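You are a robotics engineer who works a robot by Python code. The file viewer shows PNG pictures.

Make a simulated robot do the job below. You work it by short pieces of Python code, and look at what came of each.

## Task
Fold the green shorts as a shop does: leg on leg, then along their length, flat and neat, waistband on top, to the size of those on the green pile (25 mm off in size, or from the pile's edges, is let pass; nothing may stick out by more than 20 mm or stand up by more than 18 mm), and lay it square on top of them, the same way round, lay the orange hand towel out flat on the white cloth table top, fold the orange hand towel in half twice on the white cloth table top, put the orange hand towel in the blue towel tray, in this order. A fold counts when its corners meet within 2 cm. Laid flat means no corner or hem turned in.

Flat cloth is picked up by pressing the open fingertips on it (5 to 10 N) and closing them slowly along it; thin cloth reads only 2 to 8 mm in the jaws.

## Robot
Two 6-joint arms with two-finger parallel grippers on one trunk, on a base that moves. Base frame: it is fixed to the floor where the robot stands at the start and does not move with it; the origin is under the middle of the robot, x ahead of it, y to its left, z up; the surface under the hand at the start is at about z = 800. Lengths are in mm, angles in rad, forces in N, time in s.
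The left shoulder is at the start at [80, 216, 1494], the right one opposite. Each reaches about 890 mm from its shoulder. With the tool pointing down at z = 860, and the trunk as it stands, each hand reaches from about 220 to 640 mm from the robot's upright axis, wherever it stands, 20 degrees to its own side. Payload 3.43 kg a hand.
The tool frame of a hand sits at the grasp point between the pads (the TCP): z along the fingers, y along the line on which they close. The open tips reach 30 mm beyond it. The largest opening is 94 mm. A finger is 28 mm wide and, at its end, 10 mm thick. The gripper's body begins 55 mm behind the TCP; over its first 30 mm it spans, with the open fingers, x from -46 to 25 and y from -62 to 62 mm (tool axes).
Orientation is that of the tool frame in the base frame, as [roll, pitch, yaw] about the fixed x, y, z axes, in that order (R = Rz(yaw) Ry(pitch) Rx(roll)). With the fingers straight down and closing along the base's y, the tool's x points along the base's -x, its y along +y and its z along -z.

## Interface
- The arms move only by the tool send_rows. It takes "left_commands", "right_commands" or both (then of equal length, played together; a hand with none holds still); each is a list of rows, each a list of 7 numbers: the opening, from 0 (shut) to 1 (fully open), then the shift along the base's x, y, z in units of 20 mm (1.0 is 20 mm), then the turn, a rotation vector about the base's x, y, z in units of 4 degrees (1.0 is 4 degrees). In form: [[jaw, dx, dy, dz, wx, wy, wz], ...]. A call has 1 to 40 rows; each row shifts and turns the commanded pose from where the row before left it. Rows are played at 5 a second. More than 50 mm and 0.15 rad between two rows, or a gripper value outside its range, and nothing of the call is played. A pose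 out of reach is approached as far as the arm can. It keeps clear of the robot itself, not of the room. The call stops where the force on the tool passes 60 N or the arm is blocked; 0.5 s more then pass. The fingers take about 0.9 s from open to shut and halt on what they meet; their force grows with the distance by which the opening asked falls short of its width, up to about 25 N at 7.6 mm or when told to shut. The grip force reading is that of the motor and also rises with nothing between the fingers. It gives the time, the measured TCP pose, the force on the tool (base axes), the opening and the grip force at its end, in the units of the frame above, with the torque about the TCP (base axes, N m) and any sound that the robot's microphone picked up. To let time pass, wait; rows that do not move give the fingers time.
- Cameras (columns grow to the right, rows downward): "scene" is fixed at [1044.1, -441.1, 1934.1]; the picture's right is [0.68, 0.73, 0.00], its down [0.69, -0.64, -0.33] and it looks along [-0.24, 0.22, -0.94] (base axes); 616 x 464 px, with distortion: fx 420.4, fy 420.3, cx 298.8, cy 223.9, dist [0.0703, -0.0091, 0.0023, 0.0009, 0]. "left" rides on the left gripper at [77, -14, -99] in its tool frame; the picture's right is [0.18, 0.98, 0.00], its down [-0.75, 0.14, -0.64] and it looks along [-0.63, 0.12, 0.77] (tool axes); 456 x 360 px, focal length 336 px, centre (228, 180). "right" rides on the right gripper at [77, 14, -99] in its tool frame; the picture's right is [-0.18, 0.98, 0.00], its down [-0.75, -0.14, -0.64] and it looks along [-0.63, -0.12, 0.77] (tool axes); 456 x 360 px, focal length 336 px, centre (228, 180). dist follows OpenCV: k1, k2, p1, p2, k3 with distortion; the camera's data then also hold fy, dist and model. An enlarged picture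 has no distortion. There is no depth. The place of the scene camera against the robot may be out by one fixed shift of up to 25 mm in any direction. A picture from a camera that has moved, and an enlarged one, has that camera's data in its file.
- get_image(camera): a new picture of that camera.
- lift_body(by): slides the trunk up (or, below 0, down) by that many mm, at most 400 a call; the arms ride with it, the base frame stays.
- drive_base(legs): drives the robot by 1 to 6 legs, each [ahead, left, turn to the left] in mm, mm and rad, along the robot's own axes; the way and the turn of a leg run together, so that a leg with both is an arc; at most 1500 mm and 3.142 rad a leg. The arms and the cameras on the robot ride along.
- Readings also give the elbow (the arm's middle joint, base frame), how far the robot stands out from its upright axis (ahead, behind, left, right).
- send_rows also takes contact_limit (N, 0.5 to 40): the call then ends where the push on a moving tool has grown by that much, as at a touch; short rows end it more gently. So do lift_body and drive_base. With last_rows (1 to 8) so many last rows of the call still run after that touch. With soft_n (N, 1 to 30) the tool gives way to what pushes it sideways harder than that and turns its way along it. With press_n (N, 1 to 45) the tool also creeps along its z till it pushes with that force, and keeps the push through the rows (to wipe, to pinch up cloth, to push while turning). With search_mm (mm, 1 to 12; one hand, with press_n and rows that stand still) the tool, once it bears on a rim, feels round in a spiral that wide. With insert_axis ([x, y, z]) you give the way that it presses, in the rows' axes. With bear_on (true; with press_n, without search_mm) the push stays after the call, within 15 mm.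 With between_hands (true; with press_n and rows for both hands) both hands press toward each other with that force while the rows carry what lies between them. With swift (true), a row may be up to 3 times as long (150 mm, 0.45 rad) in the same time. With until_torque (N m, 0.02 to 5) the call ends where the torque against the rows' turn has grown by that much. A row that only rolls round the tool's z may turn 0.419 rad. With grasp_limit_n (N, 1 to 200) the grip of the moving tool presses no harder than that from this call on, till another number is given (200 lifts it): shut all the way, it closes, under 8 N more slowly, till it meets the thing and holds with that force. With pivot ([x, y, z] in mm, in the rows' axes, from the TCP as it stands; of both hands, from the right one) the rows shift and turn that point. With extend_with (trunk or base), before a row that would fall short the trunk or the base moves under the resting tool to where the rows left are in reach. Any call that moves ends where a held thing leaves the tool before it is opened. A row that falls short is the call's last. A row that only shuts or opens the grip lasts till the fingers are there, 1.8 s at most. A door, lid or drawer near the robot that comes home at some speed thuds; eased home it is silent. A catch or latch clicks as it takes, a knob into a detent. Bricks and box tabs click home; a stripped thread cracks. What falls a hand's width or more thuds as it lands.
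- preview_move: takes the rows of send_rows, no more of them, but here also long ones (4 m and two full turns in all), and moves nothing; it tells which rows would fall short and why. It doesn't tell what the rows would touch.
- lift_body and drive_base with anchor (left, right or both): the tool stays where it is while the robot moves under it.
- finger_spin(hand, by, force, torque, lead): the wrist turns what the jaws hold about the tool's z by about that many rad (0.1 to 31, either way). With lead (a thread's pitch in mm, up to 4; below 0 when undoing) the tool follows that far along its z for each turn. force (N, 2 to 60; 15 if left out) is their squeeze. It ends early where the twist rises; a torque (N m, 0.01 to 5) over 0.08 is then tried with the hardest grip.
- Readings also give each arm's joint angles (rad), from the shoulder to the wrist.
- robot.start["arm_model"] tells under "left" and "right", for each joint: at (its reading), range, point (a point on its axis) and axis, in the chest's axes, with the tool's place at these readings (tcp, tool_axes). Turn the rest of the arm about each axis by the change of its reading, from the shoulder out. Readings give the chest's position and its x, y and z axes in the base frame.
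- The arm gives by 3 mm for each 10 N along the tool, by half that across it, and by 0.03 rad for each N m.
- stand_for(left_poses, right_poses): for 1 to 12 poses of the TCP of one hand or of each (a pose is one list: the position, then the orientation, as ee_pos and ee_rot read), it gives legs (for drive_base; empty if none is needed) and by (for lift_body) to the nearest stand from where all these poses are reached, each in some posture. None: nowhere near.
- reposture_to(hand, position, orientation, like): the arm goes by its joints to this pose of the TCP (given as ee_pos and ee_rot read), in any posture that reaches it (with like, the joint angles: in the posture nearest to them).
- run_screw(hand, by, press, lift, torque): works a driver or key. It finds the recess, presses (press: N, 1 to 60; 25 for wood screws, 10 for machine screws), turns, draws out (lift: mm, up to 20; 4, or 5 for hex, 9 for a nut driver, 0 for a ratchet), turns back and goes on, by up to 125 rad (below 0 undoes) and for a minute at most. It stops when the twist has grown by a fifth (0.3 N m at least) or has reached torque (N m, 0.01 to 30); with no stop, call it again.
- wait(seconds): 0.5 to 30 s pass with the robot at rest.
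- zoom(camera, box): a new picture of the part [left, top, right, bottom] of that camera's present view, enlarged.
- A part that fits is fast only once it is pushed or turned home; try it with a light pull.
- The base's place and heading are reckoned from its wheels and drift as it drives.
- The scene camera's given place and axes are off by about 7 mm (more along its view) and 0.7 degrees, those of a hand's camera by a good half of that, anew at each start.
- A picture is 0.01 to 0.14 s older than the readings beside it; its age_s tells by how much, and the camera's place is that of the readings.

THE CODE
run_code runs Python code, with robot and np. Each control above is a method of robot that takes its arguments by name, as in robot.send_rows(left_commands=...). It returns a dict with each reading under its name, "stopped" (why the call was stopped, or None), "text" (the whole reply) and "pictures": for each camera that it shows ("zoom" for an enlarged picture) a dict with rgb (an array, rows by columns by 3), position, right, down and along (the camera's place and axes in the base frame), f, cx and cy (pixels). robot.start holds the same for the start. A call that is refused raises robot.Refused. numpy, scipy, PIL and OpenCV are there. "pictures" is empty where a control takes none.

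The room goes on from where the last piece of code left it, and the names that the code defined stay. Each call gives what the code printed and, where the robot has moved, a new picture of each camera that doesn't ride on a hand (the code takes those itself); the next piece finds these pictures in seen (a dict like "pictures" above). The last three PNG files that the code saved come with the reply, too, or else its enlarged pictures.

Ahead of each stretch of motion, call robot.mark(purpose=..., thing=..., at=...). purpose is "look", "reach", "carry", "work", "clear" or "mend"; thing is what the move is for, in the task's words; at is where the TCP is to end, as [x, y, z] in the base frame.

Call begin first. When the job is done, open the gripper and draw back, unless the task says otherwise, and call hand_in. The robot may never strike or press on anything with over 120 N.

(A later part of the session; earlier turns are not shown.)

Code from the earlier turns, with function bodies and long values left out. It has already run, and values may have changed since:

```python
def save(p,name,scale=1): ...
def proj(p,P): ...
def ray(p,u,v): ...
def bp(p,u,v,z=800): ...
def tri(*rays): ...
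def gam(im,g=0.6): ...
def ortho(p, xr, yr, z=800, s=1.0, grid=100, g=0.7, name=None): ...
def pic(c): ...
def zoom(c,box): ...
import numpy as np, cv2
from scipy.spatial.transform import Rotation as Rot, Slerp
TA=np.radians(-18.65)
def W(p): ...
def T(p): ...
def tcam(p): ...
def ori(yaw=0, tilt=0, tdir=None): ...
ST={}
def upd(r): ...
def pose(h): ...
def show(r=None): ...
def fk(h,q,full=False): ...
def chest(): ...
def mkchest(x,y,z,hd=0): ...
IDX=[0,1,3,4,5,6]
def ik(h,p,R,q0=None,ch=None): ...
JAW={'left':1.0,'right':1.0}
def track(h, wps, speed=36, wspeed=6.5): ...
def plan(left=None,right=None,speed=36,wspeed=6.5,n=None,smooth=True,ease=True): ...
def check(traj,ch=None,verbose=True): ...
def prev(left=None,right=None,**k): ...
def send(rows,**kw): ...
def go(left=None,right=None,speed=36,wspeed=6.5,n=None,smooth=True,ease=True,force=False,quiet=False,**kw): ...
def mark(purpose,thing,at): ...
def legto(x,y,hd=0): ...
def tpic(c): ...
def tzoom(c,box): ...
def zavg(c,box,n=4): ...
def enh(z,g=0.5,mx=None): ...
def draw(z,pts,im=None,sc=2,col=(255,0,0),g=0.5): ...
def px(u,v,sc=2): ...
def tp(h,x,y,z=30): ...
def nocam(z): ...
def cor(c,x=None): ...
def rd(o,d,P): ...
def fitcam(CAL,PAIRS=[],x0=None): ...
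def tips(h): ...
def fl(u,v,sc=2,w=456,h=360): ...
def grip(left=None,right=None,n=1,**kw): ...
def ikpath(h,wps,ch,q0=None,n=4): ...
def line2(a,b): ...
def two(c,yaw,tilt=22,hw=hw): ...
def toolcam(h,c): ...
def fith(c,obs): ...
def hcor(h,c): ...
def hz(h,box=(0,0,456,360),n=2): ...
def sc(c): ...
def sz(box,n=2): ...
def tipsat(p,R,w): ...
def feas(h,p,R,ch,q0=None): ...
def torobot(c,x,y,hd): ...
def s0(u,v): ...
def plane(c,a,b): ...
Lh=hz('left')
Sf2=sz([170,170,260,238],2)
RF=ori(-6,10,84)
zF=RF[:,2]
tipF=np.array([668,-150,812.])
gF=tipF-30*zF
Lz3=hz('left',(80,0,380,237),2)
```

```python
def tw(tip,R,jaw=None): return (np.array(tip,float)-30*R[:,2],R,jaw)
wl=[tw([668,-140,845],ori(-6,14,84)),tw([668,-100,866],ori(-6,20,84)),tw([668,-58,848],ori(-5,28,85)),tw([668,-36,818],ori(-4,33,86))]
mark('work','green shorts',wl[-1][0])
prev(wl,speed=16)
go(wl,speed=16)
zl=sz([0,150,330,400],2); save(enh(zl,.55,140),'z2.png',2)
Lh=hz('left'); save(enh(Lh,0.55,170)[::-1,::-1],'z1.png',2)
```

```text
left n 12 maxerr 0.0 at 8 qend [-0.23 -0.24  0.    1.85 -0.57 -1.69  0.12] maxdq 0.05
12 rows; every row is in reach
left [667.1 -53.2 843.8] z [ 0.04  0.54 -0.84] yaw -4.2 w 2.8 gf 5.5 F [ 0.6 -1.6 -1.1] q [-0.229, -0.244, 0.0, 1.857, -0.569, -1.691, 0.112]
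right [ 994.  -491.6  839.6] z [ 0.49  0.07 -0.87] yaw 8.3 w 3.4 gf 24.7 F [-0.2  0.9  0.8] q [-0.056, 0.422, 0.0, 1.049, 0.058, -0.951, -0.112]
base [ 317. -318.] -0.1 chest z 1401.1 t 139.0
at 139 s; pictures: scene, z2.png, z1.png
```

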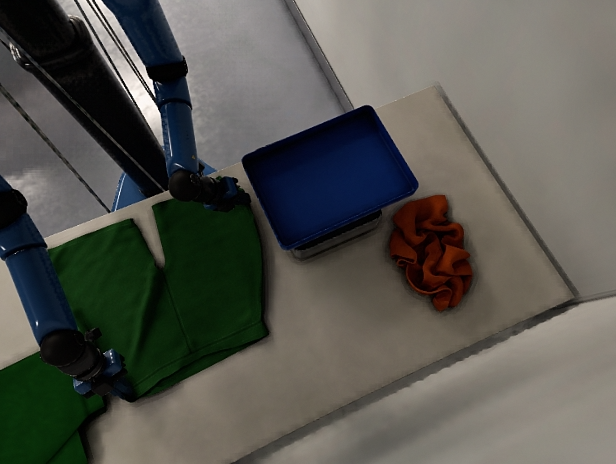

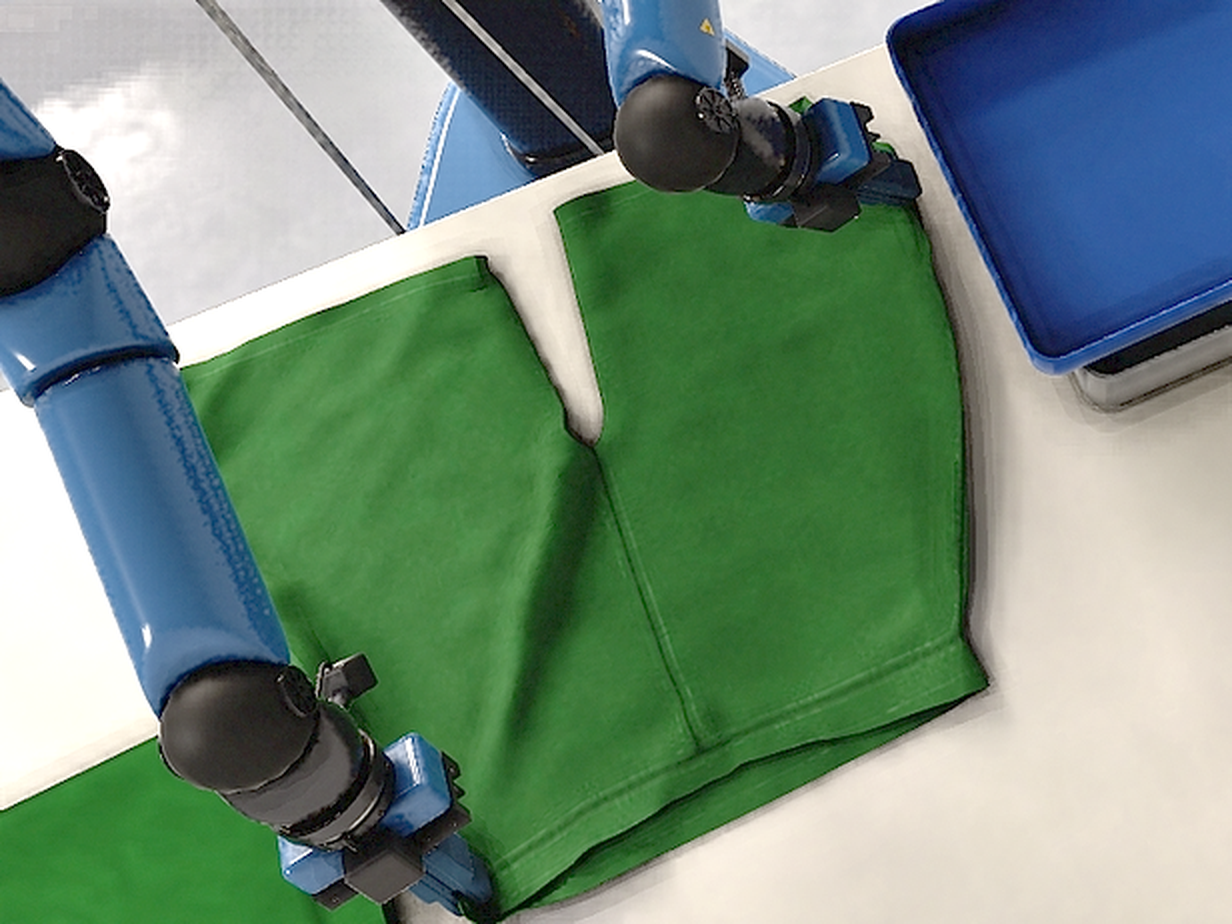

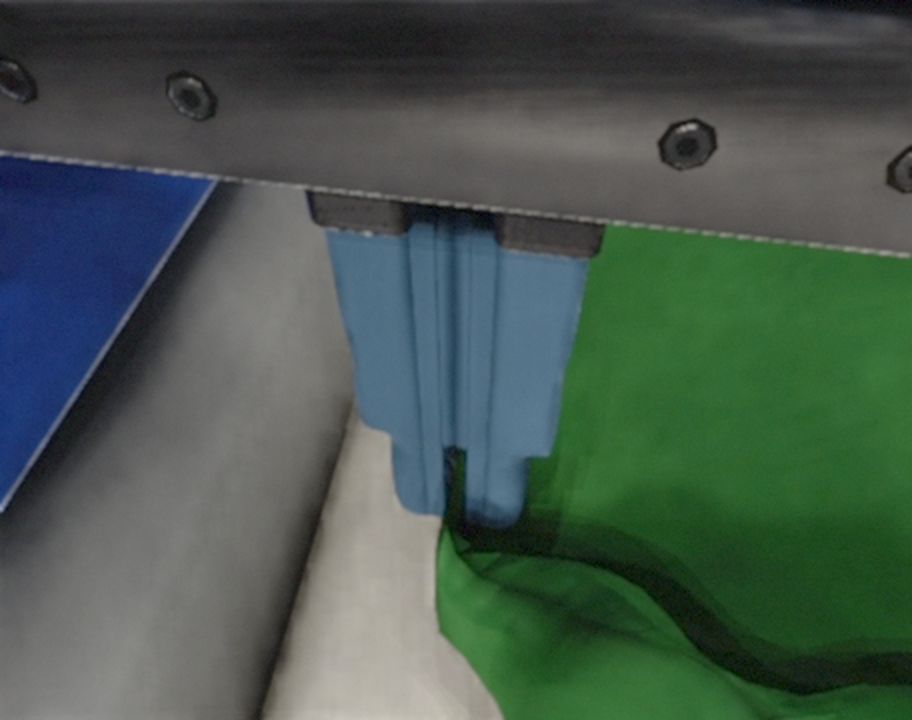

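```python
mark('reach','green shorts',[560,-130,930])
grip(left=0.25,n=1)
wl=[tw([664,-52,852],ori(-4,30,86),0.25),([560,-125,925],ori(-10,10,40),0.45)]
go(wl,speed=28)
a=sz([160,150,290,248],3); save(draw(a,tips('left'),g=0.5),'z2.png'); Sf=a
Lh=hz('left'); save(enh(Lh,0.55,170)[::-1,::-1],'z1.png',2)
```

```text
left [666.2 -53.2 842.7] z [ 0.04  0.54 -0.84] yaw -4.0 w 23.5 gf 0.1 F [-0.  -0.5 -0.1] q [-0.236, -0.246, 0.0, 1.854, -0.576, -1.688, 0.119]
right [ 994.  -491.5  839.8] z [ 0.49  0.07 -0.87] yaw 8.2 w 3.4 gf 25.1 F [-1.1  0.7 -0.5] q [-0.056, 0.422, 0.0, 1.049, 0.058, -0.951, -0.11]
base [ 317. -318.] -0.1 chest z 1401.1 t 139.8
left [ 559.4 -123.2  924. ] z [ 0.13  0.11 -0.99] yaw -9.5 w 42.8 gf 0.0 F [-0.5 -0.4 -0.3] q [-0.325, -0.604, 0.0, 2.428, -0.148, -1.737, 0.12]
right [ 993.9 -491.7  839.7] z [ 0.49  0.07 -0.87] yaw 8.2 w 3.4 gf 25.3 F [-1.   0.1  0.2] q [-0.056, 0.422, 0.0, 1.049, 0.058, -0.951, -0.11]
base [ 317. -318.] -0.1 chest z 1401.1 t 143.0
at 143 s; pictures: scene, z2.png, z1.png
```

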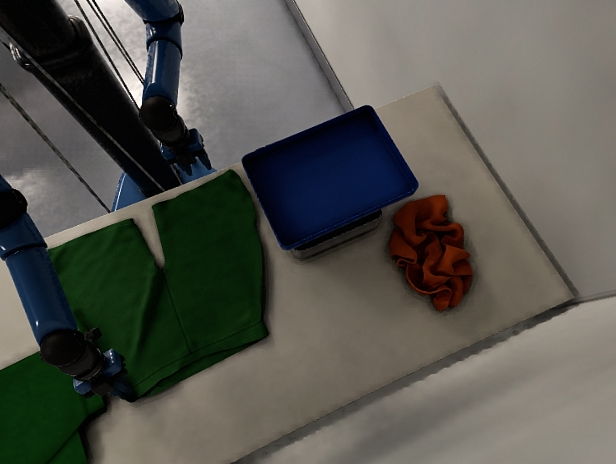

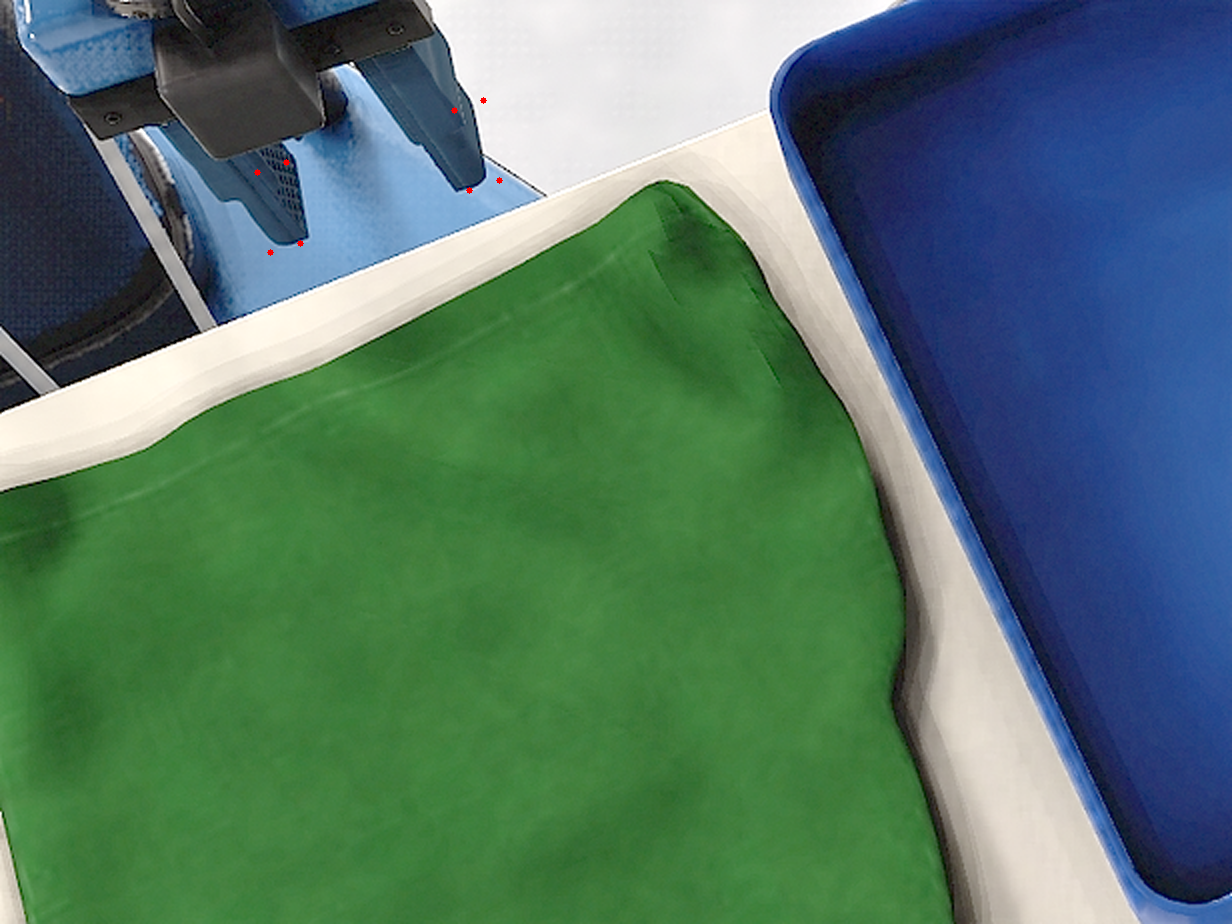

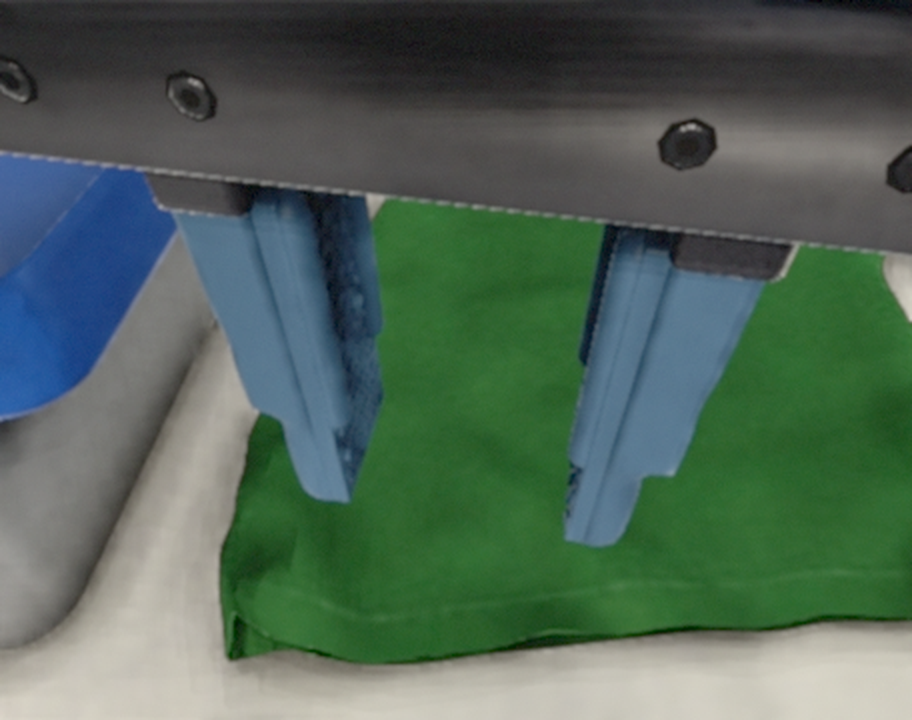

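```python
zl=sz([0,150,330,420],3); FLAT=zl
ortho(dict(zl,rgb=enh(zl,.55,140)),(500,1100),(-700,50),805,1.6,grid=50,g=1,name='o.png');
for R_,nm in[(ori(0,0),'vertical'),(ori(0,12,90),'scoop'),(ori(0,25,-110),'lean')]:
    for y in(-600,-500,-420):
        print(nm,y,end=' '); 
        rows,traj=plan(left=[([590,y,930],R_),([590,y,832],R_)],speed=45)
        print(check(traj,verbose=False), robot.preview_move(**rows)['text'][:230])
```

```text
vertical -600 True left hand would fall short: row 7, 8, 9, 10, 11, 12, 13, 14 (row 7: the arm would meet the robot's body; short by 7.0 mm and 0.0 rad; no clear posture reaches the last pose from here; it does with the base 0.0 mm ahead and -200.0 
vertical -500 True left hand would fall short: row 8, 9, 10 (row 8: the arm would meet the robot's body; short by 27.0 mm and 0.017 rad; no clear posture reaches the last pose from here; it does with the base -71.0 mm ahead and -71.0 to the left; it
vertical -420 True left hand would fall short: row 8 (row 8: the arm would meet the robot's body; short by 20.0 mm and 0.017 rad; no clear posture reaches the last pose from here; it does with the base -100.0 mm ahead and 0.0 to the left; it does wi
scoop -600 False left hand would fall short: row 5, 6, 7, 8, 9, 10, 11, 12, 13, 14 (row 5: joint 5 at its end (1 is at the shoulder); short by 20.0 mm and 0.017 rad; no clear posture reaches the last pose from here; it does with the base 0.0 mm ah
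scoop -500 False left hand would fall short: row 5, 6, 7, 8, 9 (row 5: joint 5 at its end (1 is at the shoulder); short by 29.0 mm and 0.017 rad; no clear posture reaches the last pose from here; it does with the base -141.0 mm ahead and -141.0 to
scoop -420 False left hand would fall short: row 4, 5, 6, 7 (row 4: joint 5 at its end (1 is at the shoulder); short by 9.0 mm and 0.017 rad; no clear posture reaches the last pose from here; it does with the base -71.0 mm ahead and -71.0 to the l
lean -600 True left hand would fall short: row 9, 10, 11, 12, 13, 14 (row 9: the arm would meet the other arm; short by 27.0 mm and 0.035 rad; no clear posture reaches the last pose from here; it does with the base 0.0 mm ahead and -100.0 to the
lean -500 True left hand would fall short: row 9, 10 (row 9: the arm would meet the other arm; short by 4.0 mm and 0.0 rad; another posture of the arm reaches the last pose; with extend_with the robot looks for a place from which the rows are in
lean -420 True every row is in reach
at 143 s; pictures: scene, o.png
```

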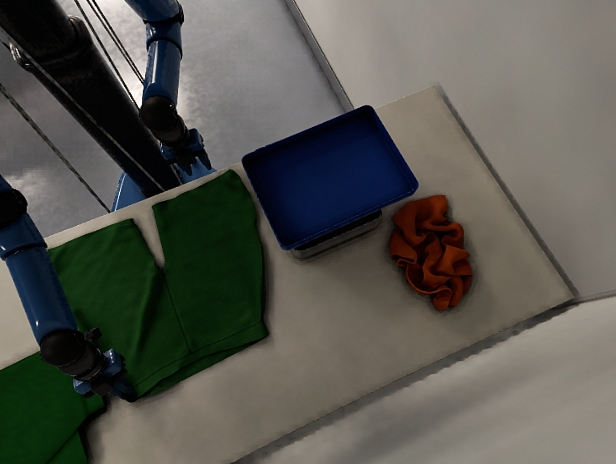

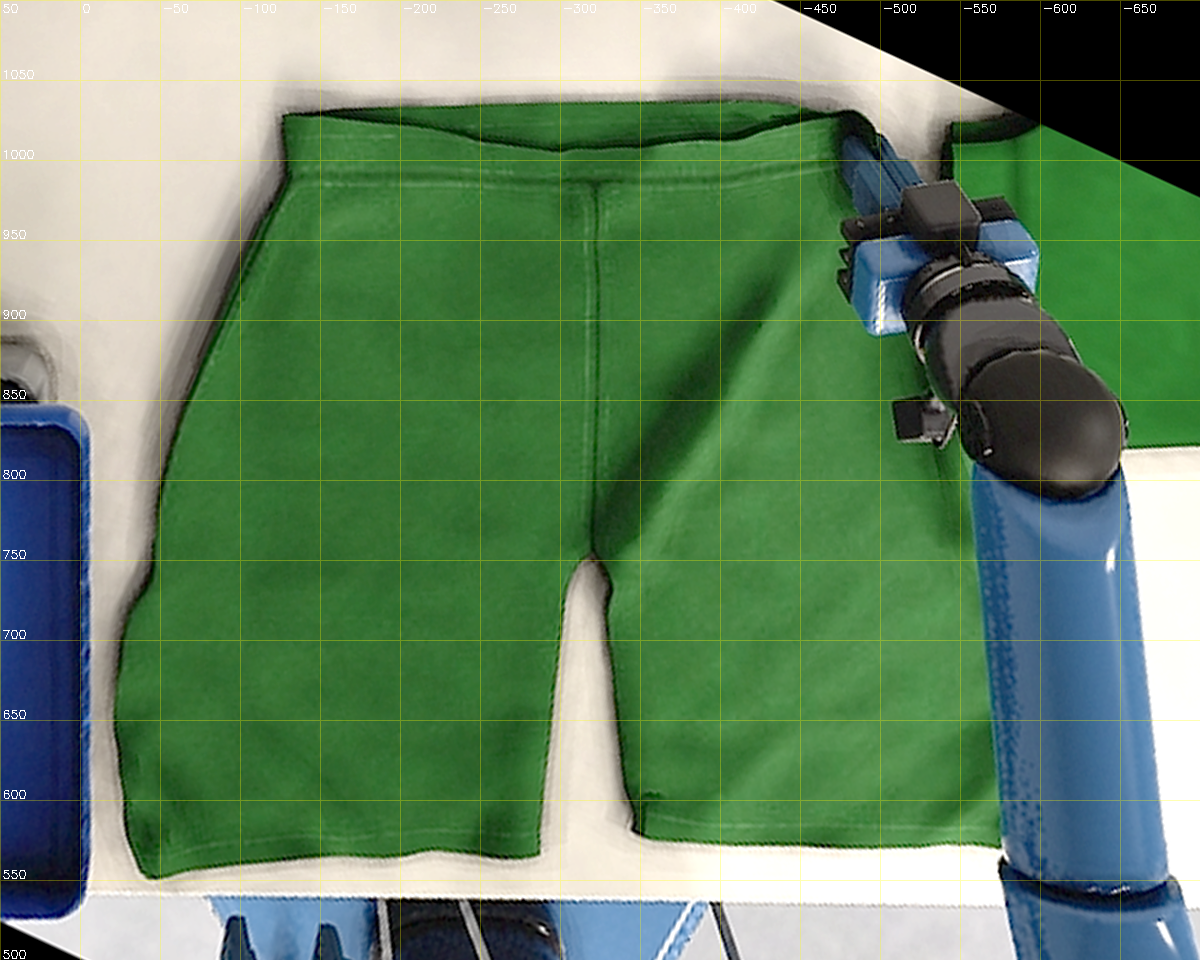

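```python
Lc0=dict(position=T([464.6,190.9,1143.8]),right=T([-.184,.9829,0]),down=T([.7544,.1413,.641]),along=T([.6301,.1178,-.7675]),f=336.1,cx=228,cy=180)
print('left front leg foot',bp(Lc0,273.5,19,0).round(0))
def armpts(h,q,ch):
    c,Rc=ch; p,R,pts=fk(h,q,True); P=[pts[1],pts[3],pts[5],p]
    return [c+Rc@x for x in P]
def segd(a,b,c,d):
    s=np.linspace(0,1,12)[:,None]; A=a+(b-a)*s; B=c+(d-c)*s
    return np.linalg.norm(A[:,None]-B[None],axis=2).min()
def both(ch,L,Rr,ql=None,qr=None,tag=''):
    el,ql=feas('left',*L,ch,ql); er,qr=feas('right',*Rr,ch,qr)
    a=armpts('left',ql,ch); b=armpts('right',qr,ch)
    d=min(segd(a[i],a[i+1],b[j],b[j+1]) for i in range(3) for j in range(3))
    print(tag,'L',round(el),ql[IDX].round(2),'R',round(er),qr[IDX].round(2),'gap',round(d),'elbow z',round(a[1][2]),round(b[1][2]))
    return ql,qr
for hd,cz,y0,y1 in[(-20,1400,-400,-130),(-25,1390,-380,-100)]:
    print(hd,cz)
    c0=mkchest(305,y0,cz,hd); c1=mkchest(305,y1,cz,hd)
    both(c0,([1000,-492,830],ori(0,20,-10)),([590,-590,831],ori(0,0)),tag='start')
    both(c0,([998,-420,975],ori(0,25,-10)),([580,-455,1060],ori(0,40)),tag='up')
    both(c1,([998,-420+(y1-y0),975],ori(0,25,-10)),([580,-455+(y1-y0),1060],ori(0,40)),tag='over')
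    both(c1,([1000,-140,840],ori(0,20,-10)),([575,-62,845],ori(0,32,70)),tag='end')
```

```text
left front leg foot [563. 597.   0.]
-20 1400
start L 0 [-0.14  0.61  0.75 -0.12 -1.03  0.54] R 0 [-0.49 -0.19  1.88  0.   -1.68  0.14] gap 267 elbow z 1125 1037
up L 0 [-0.03  0.42  1.5  -0.08 -1.5   0.36] R 0 [-1.24 -0.21  2.49 -0.53 -1.76  0.64] gap 171 elbow z 1085 1038
over L 0 [-0.03  0.42  1.5  -0.08 -1.5   0.36] R 0 [-1.24 -0.21  2.49 -0.53 -1.76  0.64] gap 171 elbow z 1085 1038
end L 0 [ 0.    0.46  1.04 -0.06 -1.16  0.36] R 0 [-1.05 -0.15  1.78  0.29 -1.15  0.65] gap 186 elbow z 1092 1036
-25 1390
start L 0 [-0.08  0.55  0.89 -0.13 -1.11  0.55] R 0 [-0.5  -0.14  1.86  0.   -1.72  0.06] gap 268 elbow z 1101 1026
up L 0 [ 0.04  0.4   1.57 -0.09 -1.55  0.38] R 0 [-1.2  -0.19  2.52 -0.47 -1.75  0.54] gap 176 elbow z 1071 1027
over L 0 [ 0.04  0.4   1.57 -0.09 -1.55  0.38] R 0 [-1.2  -0.19  2.52 -0.47 -1.75  0.54] gap 176 elbow z 1071 1027
end L 0 [ 0.05  0.42  1.13 -0.08 -1.21  0.4 ] R 0 [-1.02 -0.15  1.82  0.34 -1.22  0.53] gap 188 elbow z 1075 1026
at 143 s; pictures: none, as the robot has not moved
```

```python
for hd,cz,y0,y1 in[(-48,1380,-200,30),(-42,1380,-230,-10)]:
    print(hd,cz)
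    c0=mkchest(300,y0,cz,hd); c1=mkchest(300,y1,cz,hd)
    both(c0,([1000,-492,830],ori(0,15,-30)),([590,-590,831],ori(0,0)),tag='start')
    both(c0,([998,-430,975],ori(0,25,-20)),([580,-435,1070],ori(0,35)),tag='up')
    both(c1,([998,-430+(y1-y0),975],ori(0,25,-20)),([580,-435+(y1-y0),1070],ori(0,35)),tag='over')
    both(c1,([1000,-140,840],ori(0,15,-30)),([575,-62,845],ori(0,32,70)),tag='end')
# can the right arm, from the present stand, take the mirror-like joint poses? (body check by preview)
def bodycheck(h,q):
    c,Rc=chest(); p,R=fk(h,q); p=c+Rc@p; R=Rc@R
    p0,R0=pose(h); dp=W(p-p0)/20; dw=np.degrees(W(Rot.from_matrix(R@R0.T).as_rotvec()))/4
    return robot.preview_move(**{h+'_commands':[[JAW[h]]+list(dp/8)+list(dw/8)]*8})['text'][:260]
ql,qr=both(mkchest(300,30,1380,-48),([1000,-140,840],ori(0,15,-30)),([575,-62,845],ori(0,32,70)))
print(bodycheck('right',qr))
```

```text
-48 1380
start L 0 [ 0.17  0.68  0.7  -0.04 -1.13  0.69] R 0 [-0.4   0.23  1.46  0.   -1.69 -0.44] gap 329 elbow z 1123 1036
up L 0 [ 0.22  0.44  1.54 -0.11 -1.56  0.59] R 0 [-0.72  0.01  2.44  0.07 -1.84 -0.08] gap 223 elbow z 1068 1018
over L 0 [ 0.22  0.44  1.54 -0.11 -1.56  0.59] R 0 [-0.72  0.01  2.44  0.07 -1.84 -0.08] gap 223 elbow z 1068 1018
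end L 0 [ 0.36  0.41  1.2   0.01 -1.35  0.48] R 0 [-0.87 -0.03  1.73  0.52 -1.48  0.04] gap 227 elbow z 1062 1017
-42 1380
start L 0 [ 0.08  0.7   0.67 -0.04 -1.11  0.66] R 0 [-0.36  0.13  1.59 -0.   -1.72 -0.37] gap 325 elbow z 1127 1026
up L 0 [ 0.14  0.45  1.52 -0.1  -1.55  0.57] R 0 [-0.77 -0.05  2.51 -0.02 -1.84  0.02] gap 217 elbow z 1070 1016
over L 0 [ 0.14  0.45  1.52 -0.1  -1.55  0.57] R 0 [-0.77 -0.05  2.51 -0.02 -1.84  0.02] gap 217 elbow z 1070 1016
end L 0 [ 0.3   0.41  1.2   0.02 -1.35  0.43] R 0 [-0.92 -0.08  1.77  0.48 -1.41  0.17] gap 216 elbow z 1063 1016
 L 0 [ 0.36  0.41  1.2   0.01 -1.35  0.48] R 0 [-0.87 -0.03  1.73  0.52 -1.48  0.04] gap 227 elbow z 1062 1017
every row is in reach
at 143 s; pictures: scene
```

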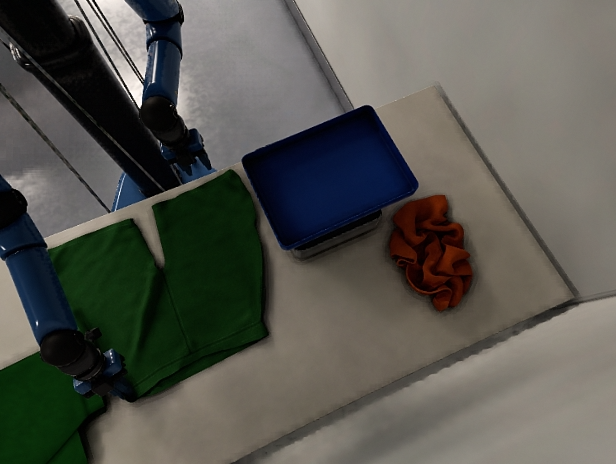

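```python
mark('clear','green shorts',[780,-350,940])
grip(right=0.3,n=1)
wr=[([985,-500,885],ori(10,28),0.35),([780,-352,945],ori(45,8),0.5)]
wl=[([570,-120,935],ori(-5,12,30),0.5),([760,-110,975],ori(25,14),0.5)]
prev(wl,wr)
go(wl,wr)
zl=sz([0,160,330,430],3); FLAT=zl
ortho(dict(zl,rgb=enh(zl,.55,140)),(500,1100),(-700,50),805,1.6,grid=50,g=1,name='o.png');
```

```text
left [ 559.5 -123.3  923.9] z [ 0.13  0.11 -0.99] yaw -9.5 w 42.8 gf 0.0 F [-0.1 -0.4 -0.1] q [-0.325, -0.602, 0.0, 2.428, -0.148, -1.737, 0.12]
right [ 993.7 -490.7  838.7] z [ 0.49  0.07 -0.87] yaw 8.2 w 28.4 gf 0.1 F [0.5 0.3 0.9] q [-0.058, 0.426, 0.0, 1.042, 0.056, -0.948, -0.108]
base [ 317. -318.] -0.1 chest z 1401.1 t 144.5
left n 11 maxerr 0.0 at 2 qend [-0.09 -0.03  0.    2.15 -0.13 -1.91  0.47] maxdq 0.08
right n 11 maxerr 0.0 at 5 qend [-0.42  0.15  0.    1.85  0.05 -1.87 -0.35] maxdq 0.12
11 rows; every row is in reach
left [ 761.3 -111.2  976.4] z [ 0.22  0.1  -0.97] yaw 24.9 w 46.8 gf 0.0 F [0.5 0.2 0.3] q [-0.093, -0.017, 0.0, 2.15, -0.131, -1.918, 0.471]
right [ 777.7 -350.9  949.9] z [ 0.1   0.1  -0.99] yaw 45.0 w 47.2 gf 0.0 F [ 0.  -0.6 -0.6] q [-0.426, 0.152, 0.0, 1.864, 0.051, -1.881, -0.342]
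base [ 317. -318.] -0.1 chest z 1401.1 t 147.3
at 147 s; pictures: scene, o.png
```

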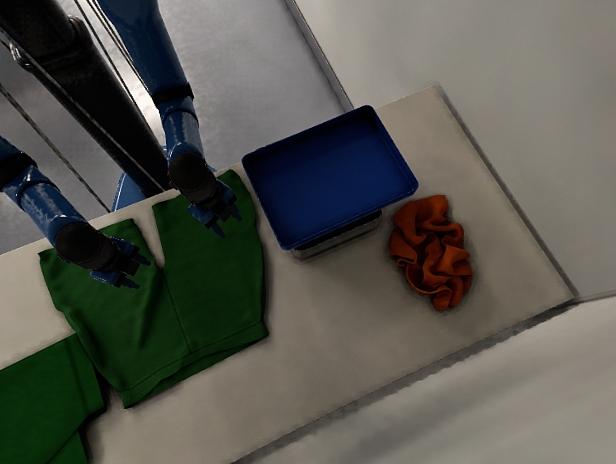

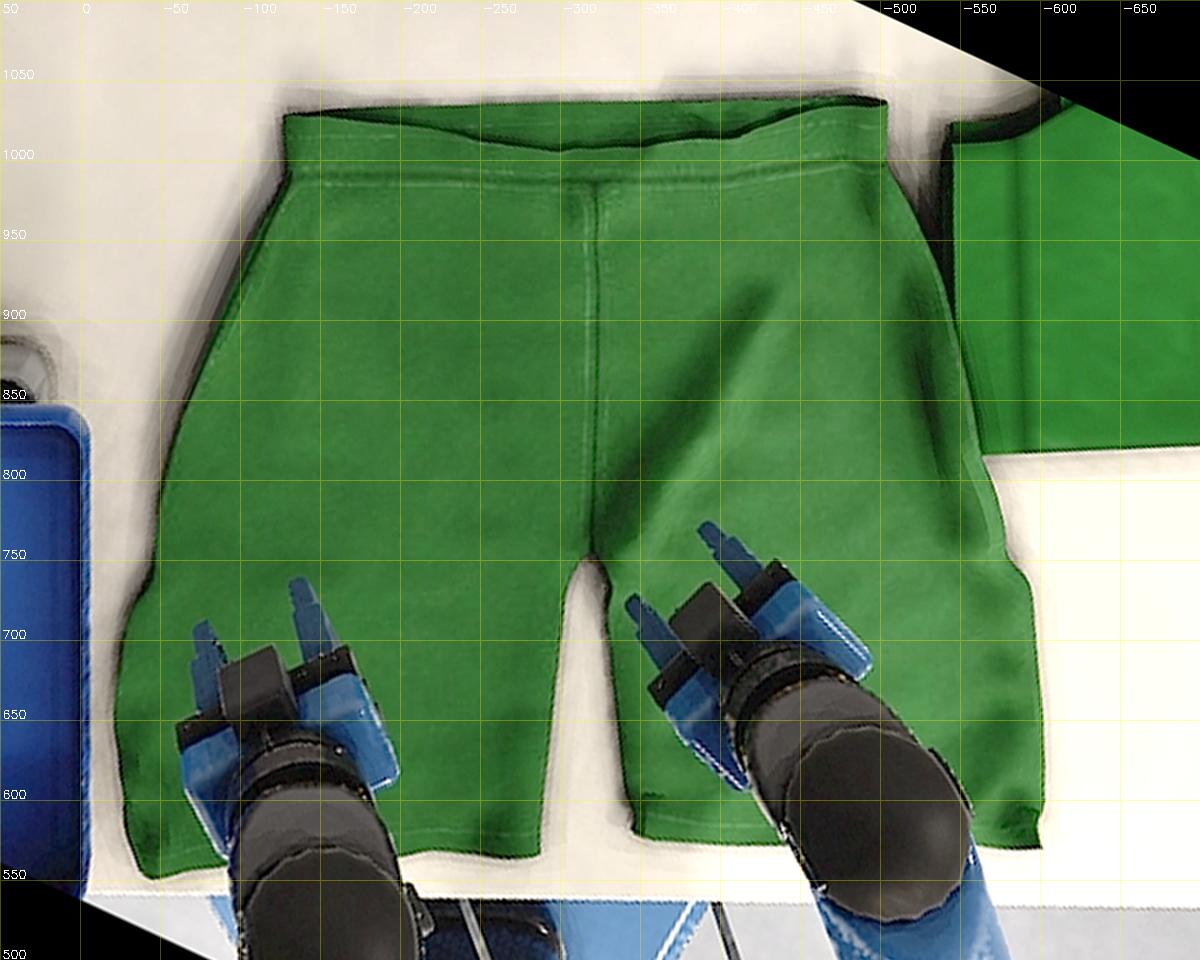

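```python
def legto(x,y,hd=0):
    b=ST['robot x, y, heading']; c=T([b[0],b[1],0]); h=b[2]-TA; dt=np.radians(hd)-h
    d=Rot.from_euler('z',-h-dt/2).as_matrix()@(np.array([x,y,0])-c)/np.sinc(dt/2/np.pi)
    return [float(d[0]),float(d[1]),float(dt)]
mark('reach','green shorts',[1010,-492,830])
r=upd(robot.drive_base(legs=[legto(290,-222,-47)])); show(r)
a=sz([0,230,200,380],2); save(draw(a,tips('left')+tips('right'),g=0.5),'z2.png')
Lh=hz('left'); Rh=hz('right')
save(np.hstack([enh(Lh,0.5)[::-1,::-1],enh(Rh,0.5)[::-1,::-1]]),'z1.png',1.5)
```

```text
left [ 744.8 -396.5  975.9] z [ 0.23 -0.09 -0.97] yaw -21.4 w 46.8 gf 0.0 F [-0.5 -0.4 -0.5] q [-0.094, -0.017, 0.0, 2.15, -0.131, -1.918, 0.471]
right [ 583.6 -573.6  948.6] z [ 0.14 -0.   -0.99] yaw -1.4 w 47.2 gf 0.2 F [-0.8 -0.2 -0.2] q [-0.424, 0.152, 0.0, 1.864, 0.052, -1.881, -0.342]
base [ 290. -220.] -46.3 chest z 1400.8 t 149.7
at 150 s; pictures: scene, z2.png, z1.png
```

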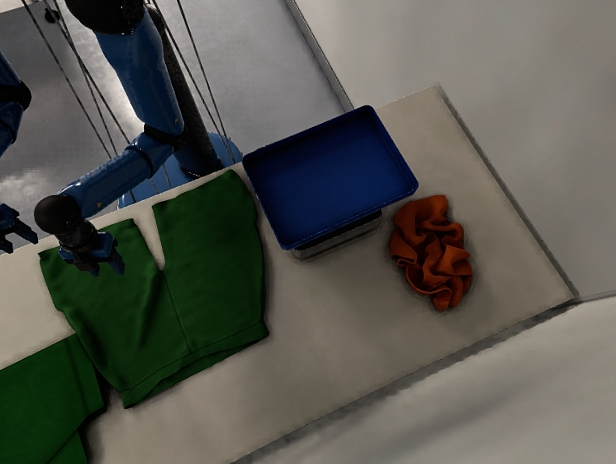

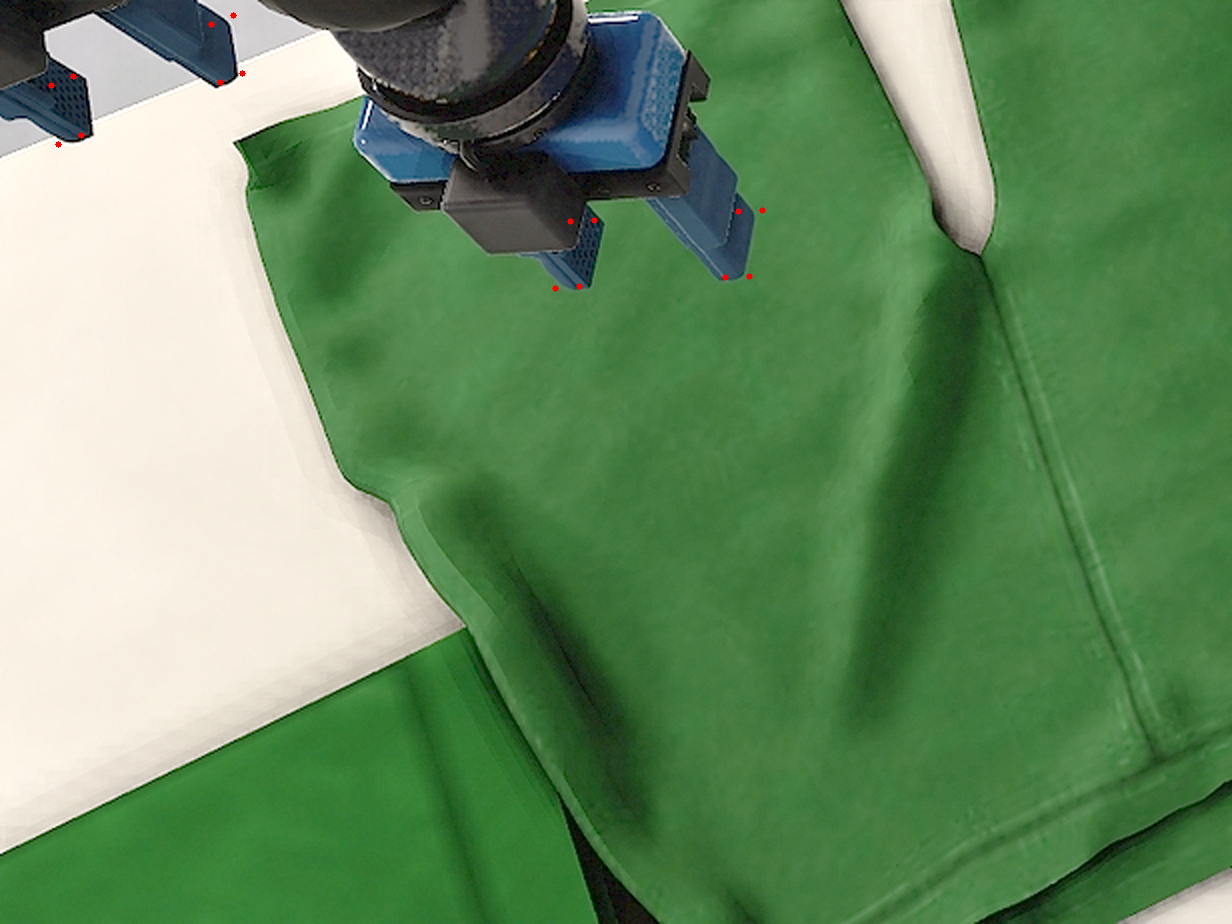

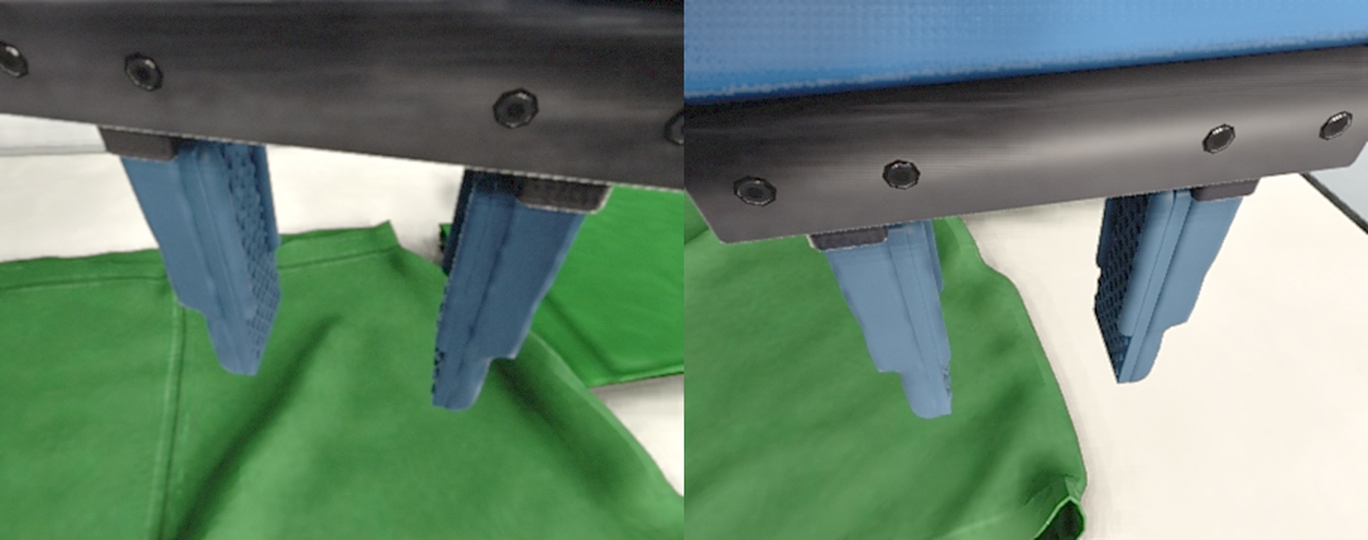

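```python
RLw=ori(0,22); RRh=ori(2,0)
cz=1365
c0=mkchest(290,-220,cz,-46.3); c1=mkchest(290,10,cz,-46.3)
both(c0,tw([1021,-487,806],RLw)[:2],tw([592,-583,800],RRh)[:2],tag='start')
both(c0,([1000,-425,965],ori(0,28,-10)),([582,-430,1060],ori(0,40,-10)),tag='up')
both(c1,([1000,-140,840],ori(0,22,-10)),([575,-62,845],ori(0,32,70)),tag='end')
mark('reach','green shorts',[1010,-487,834])
r=upd(robot.lift_body(by=-35))
gl=tw([1021,-487,806],RLw)[0]; gr=tw([592,-583,800],RRh)[0]
wl=[(gl+[-40,8,60],RLw,0.48),(gl+[-3,0,16],RLw,0.48)]; wr=[(gr+[0,2,50],RRh,0.48),(gr+[0,0,16],RRh,0.48)]
prev(wl,wr,speed=32); go(wl,wr,speed=32)
Lh=hz('left',(80,0,380,237)); Rh=hz('right',(80,0,380,237))
save(np.hstack([draw(Lh,tipsat(gl,RLw,45),sc=1.5)[::-1,::-1],draw(Rh,tipsat(gr,RRh,45),sc=1.5)[::-1,::-1]]),'z1.png')
```

```text
start L 0 [ 0.12  0.66  0.78 -0.26 -1.15  0.76] R 0 [-0.44  0.21  1.52  0.   -1.74 -0.41] gap 294 elbow z 1101 1019
up L 0 [ 0.2   0.43  1.55 -0.2  -1.54  0.57] R 0 [-0.88 -0.03  2.45 -0.16 -1.74 -0.01] gap 202 elbow z 1052 1002
end L 0 [ 0.31  0.36  1.3  -0.12 -1.3   0.51] R 0 [-0.9  -0.02  1.76  0.5  -1.49  0.12] gap 195 elbow z 1039 1002
left n 11 maxerr 0.0 at 8 qend [ 0.11  0.63  0.    0.87 -0.26 -1.21  0.75] maxdq 0.17
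right n 11 maxerr 0.0 at 1 qend [-0.44  0.22  0.    1.56  0.   -1.78 -0.41] maxdq 0.05
11 rows; every row is in reach
left [1003.8 -487.8  850.2] z [ 0.37  0.   -0.93] yaw -0.2 w 45.7 gf 0.0 F [ 0.  -0.4 -0.8] q [0.106, 0.627, 0.0, 0.881, -0.262, -1.222, 0.754]
right [ 589.4 -583.3  845.1] z [ 0. -0. -1.] yaw 2.2 w 45.0 gf 0.0 F [-0.6 -0.2  0.4] q [-0.435, 0.202, 0.0, 1.574, -0.002, -1.773, -0.414]
base [ 290. -220.] -46.2 chest z 1367.5 t 154.0
at 154 s; pictures: scene, z1.png
```

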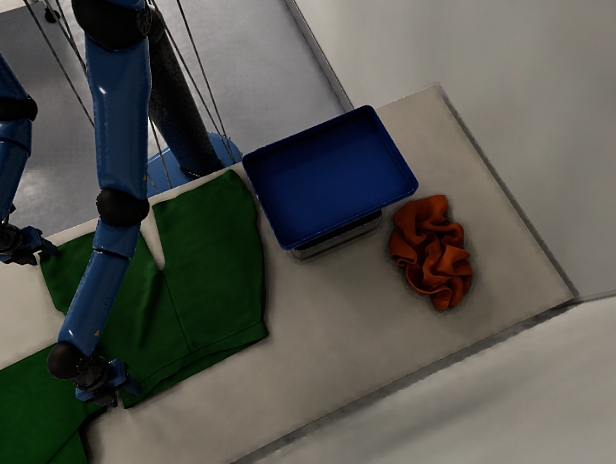

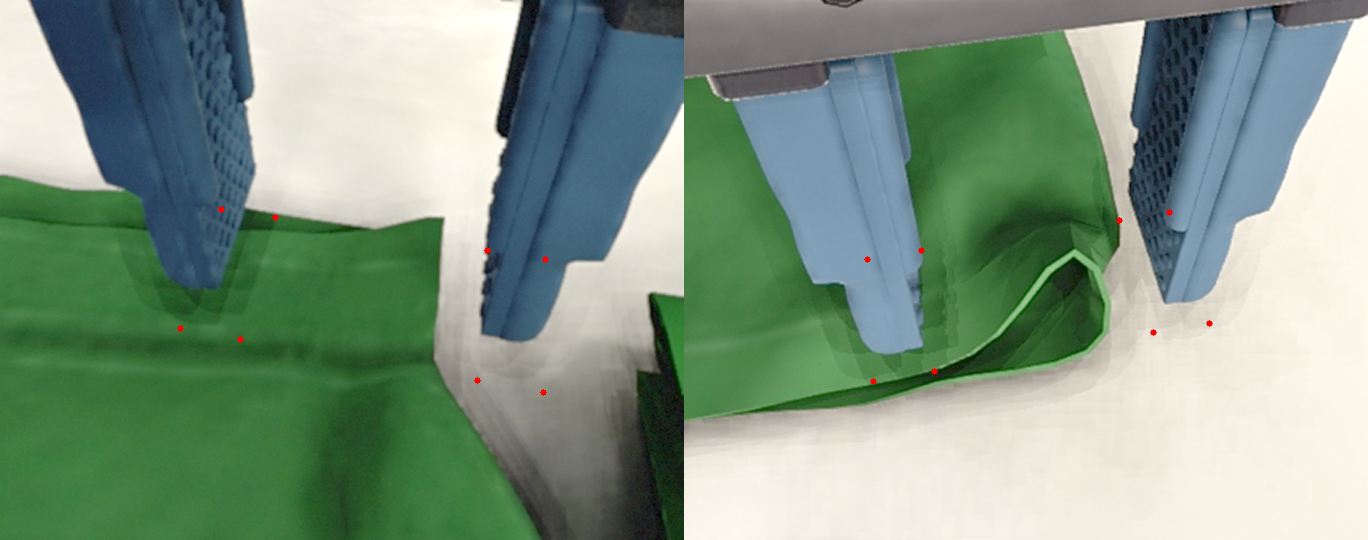

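```python
gl=tw([1020,-486,809],RLw)[0]; gr=tw([597,-586,803],RRh)[0]
go([(gl,RLw)],[(gr,RRh)],speed=8,ease=False,quiet=True)
def pinch(hands,f=5,n=3,pre=2):
    rows={h+'_commands':[[JAW[h],0,0,0,0,0,0]]*pre+[[JAW[h]*(1-(i+1)/n),0,0,0,0,0,0] for i in range(n)] for h in hands}
    r=send(rows,press_n=f); show(r); return r
r=pinch(['left','right'],5); print(r['text'][-400:])
def handpics(name='z1.png',box=(80,0,380,237)):
    global Lh,Rh
    Lh=hz('left',box); Rh=hz('right',box)
    save(np.hstack([enh(Lh,0.5)[::-1,::-1],enh(Rh,0.5)[::-1,::-1]]),name,1.5)
handpics()
```

```text
left [1010.6 -485.7  836.2] z [ 0.38  0.   -0.93] yaw 0.3 w 6.7 gf 4.3 F [-0.2  1.3  4.4] q [0.117, 0.663, 0.0, 0.77, -0.269, -1.145, 0.771]
right [ 598.5 -585.9  832.3] z [ 0.  0. -1.] yaw 1.7 w 3.0 gf 25.3 F [ 1.5 -1.3  6.2] q [-0.435, 0.23, 0.0, 1.496, 0.003, -1.726, -0.405]
base [ 290. -220.] -46.2 chest z 1368.9 t 162.2
, 1026.7]
left joints allow a turn about the tool's z of: [3.665, -2.094]
right joints allow a turn about the tool's z of: [3.316, -2.443]
trunk travel left (down, up): [-698.0, 142.0]
robot x, y, heading: [204.7, -301.1, -1.132]
stands out: [727.0, 391.0, 378.0, 383.0]
chest position: [204.9, -300.0, 1368.9]
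chest axes: [[0.4218, -0.9067, 0.0009], [0.9067, 0.4218, 0.0002], [-0.0006, 0.0007, 1.0]]
at 162 s; pictures: scene, z1.png
```

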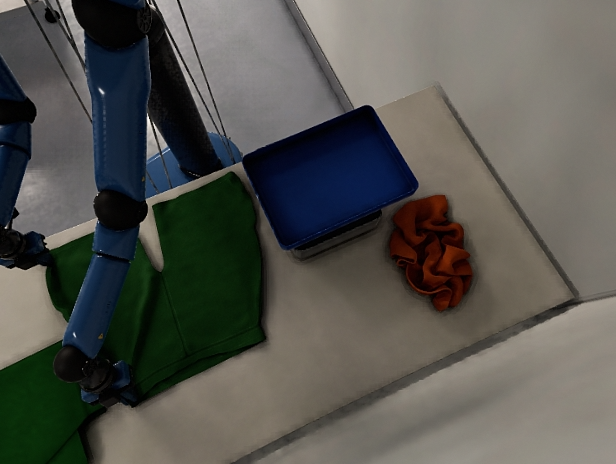

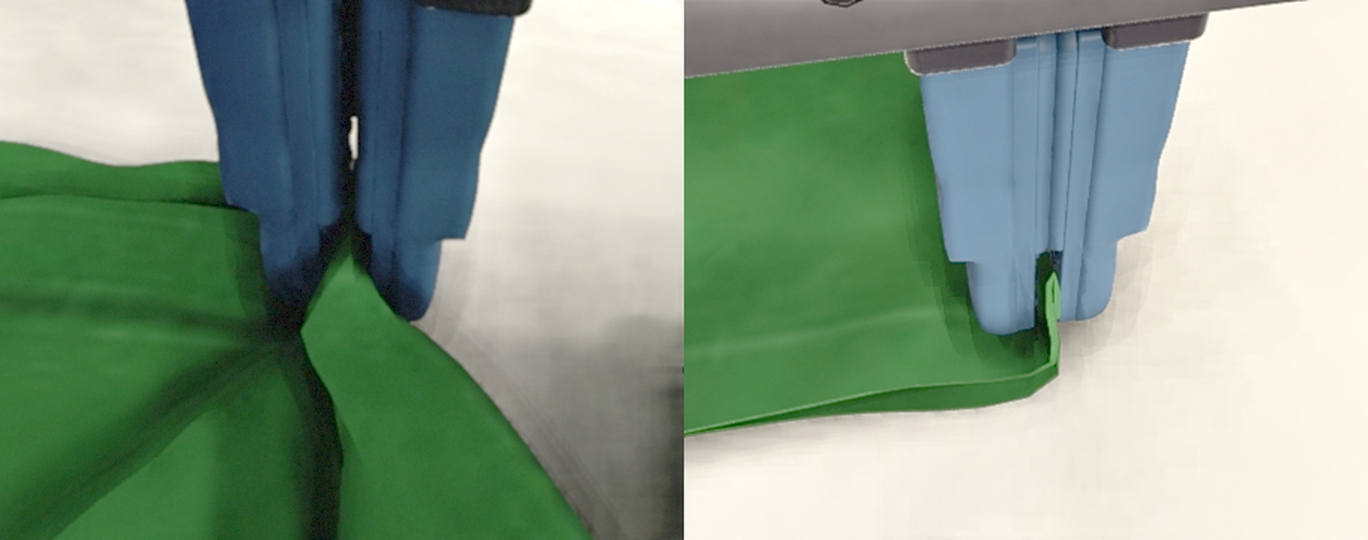

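```python
print(r['text'][:900])
r=upd(robot.wait(seconds=0.5)); show(r); print(JAW)
```

```text
time: 162.2
left_ee_pos: [802.2, -783.4, 836.2]
left_ee_rot: [-3.141, 0.385, 2.821]
left_ft_force: [0.2, 1.3, 4.4]
left_mean force: [-0.27, 1.16, 4.87]
left_wrist_torque: [0.07, -0.01, 0.0]
left_grip_width: 6.7
left_finger_force: 4.3
left_joint angles: [0.117, 0.663, 0.0, 0.77, -0.269, -1.145, 0.771]
left_elbow: [567.5, -498.8, 1107.3]
right_ee_pos: [379.7, -746.5, 832.3]
right_ee_rot: [3.14, 0.002, 2.846]
right_ft_force: [1.0, -1.7, 6.2]
right_mean force: [0.21, 0.14, 4.81]
right_wrist_torque: [-0.02, -0.03, 0.01]
right_grip_width: 3.0
right_finger_force: 25.3
right_joint angles: [-0.435, 0.23, 0.0, 1.496, 0.003, -1.726, -0.405]
right_elbow: [135.0, -536.8, 1026.7]
left joints allow a turn about the tool's z of: [3.665, -2.094]
right joints allow a turn about the tool's z of: [3.316, -2.443]
trunk travel left (down, up): [-698.0, 142.0]
robot x, y, heading: [204.7, -301.1, -1.132]
stand
left [1010.7 -485.7  836.2] z [ 0.38  0.   -0.93] yaw 0.3 w 6.7 gf 4.9 F [0.1 1.2 5.6] q [0.117, 0.663, 0.0, 0.77, -0.269, -1.145, 0.771]
right [ 598.5 -585.9  832.3] z [ 0.  0. -1.] yaw 1.7 w 3.0 gf 25.0 F [ 0.8 -0.9  5.6] q [-0.435, 0.23, 0.0, 1.497, 0.003, -1.726, -0.405]
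base [ 290. -220.] -46.2 chest z 1368.9 t 162.8
{'left': 0.0, 'right': 0.0}
at 163 s; pictures: scene
```

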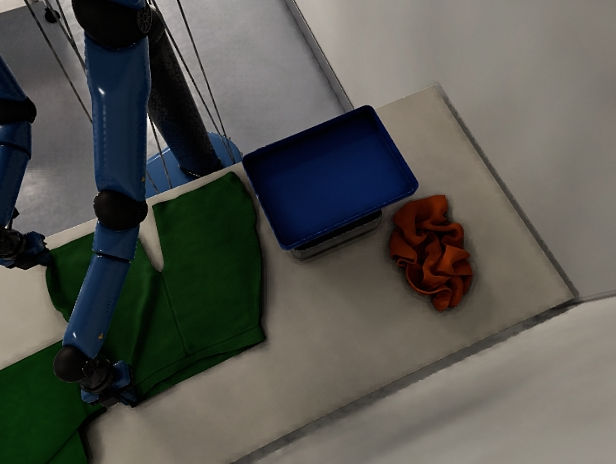

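```python
zl=sz([0,160,330,430],3); FLAT2=zl
ortho(dict(zl,rgb=enh(zl,.55,140)),(500,1100),(-700,50),805,1.6,grid=50,g=1,name='o.png');
def gpts(p,R,w,h):
    P=[]
    for z in(-55,-70,-85,-110):
        for x in np.linspace(-46,25,4):
            for y in np.linspace(-62,62,5): P.append([x,y,z])
    for s in(-1,1):
        for x in(-14,14):
            for z,t in[(30,10),(10,17),(-30,19),(-55,22)]: P.append([x,s*(w/2+t),z])
    cy=-14 if h=='left' else 14
    for a in(-20,20):
        for b in(-20,20):
            for c in(-20,20): P.append([77+a,cy+b,-99+c])
    return p+np.array(P)@R.T
def boxd(P,lo,hi): return np.linalg.norm(np.maximum(np.maximum(np.array(lo)-P,P-np.array(hi)),0),axis=1).min()
TRAYBOX=([583,-10,884],[865,385,933]); BINBOX=([560,24,800],[885,280,886])
for R_ in(ori(0,32,70),ori(0,35,40),ori(0,25,60),ori(0,40,20)):
    p=tw([572,-56,815],R_)[0]; P=gpts(p,R_,25,'right'); print(round(boxd(P,*TRAYBOX)),round(boxd(P,*BINBOX)),P[:,2].min().round())
```

```text
37 60 801.0
27 58 801.0
21 59 804.0
31 52 802.0
at 163 s; pictures: o.png
```

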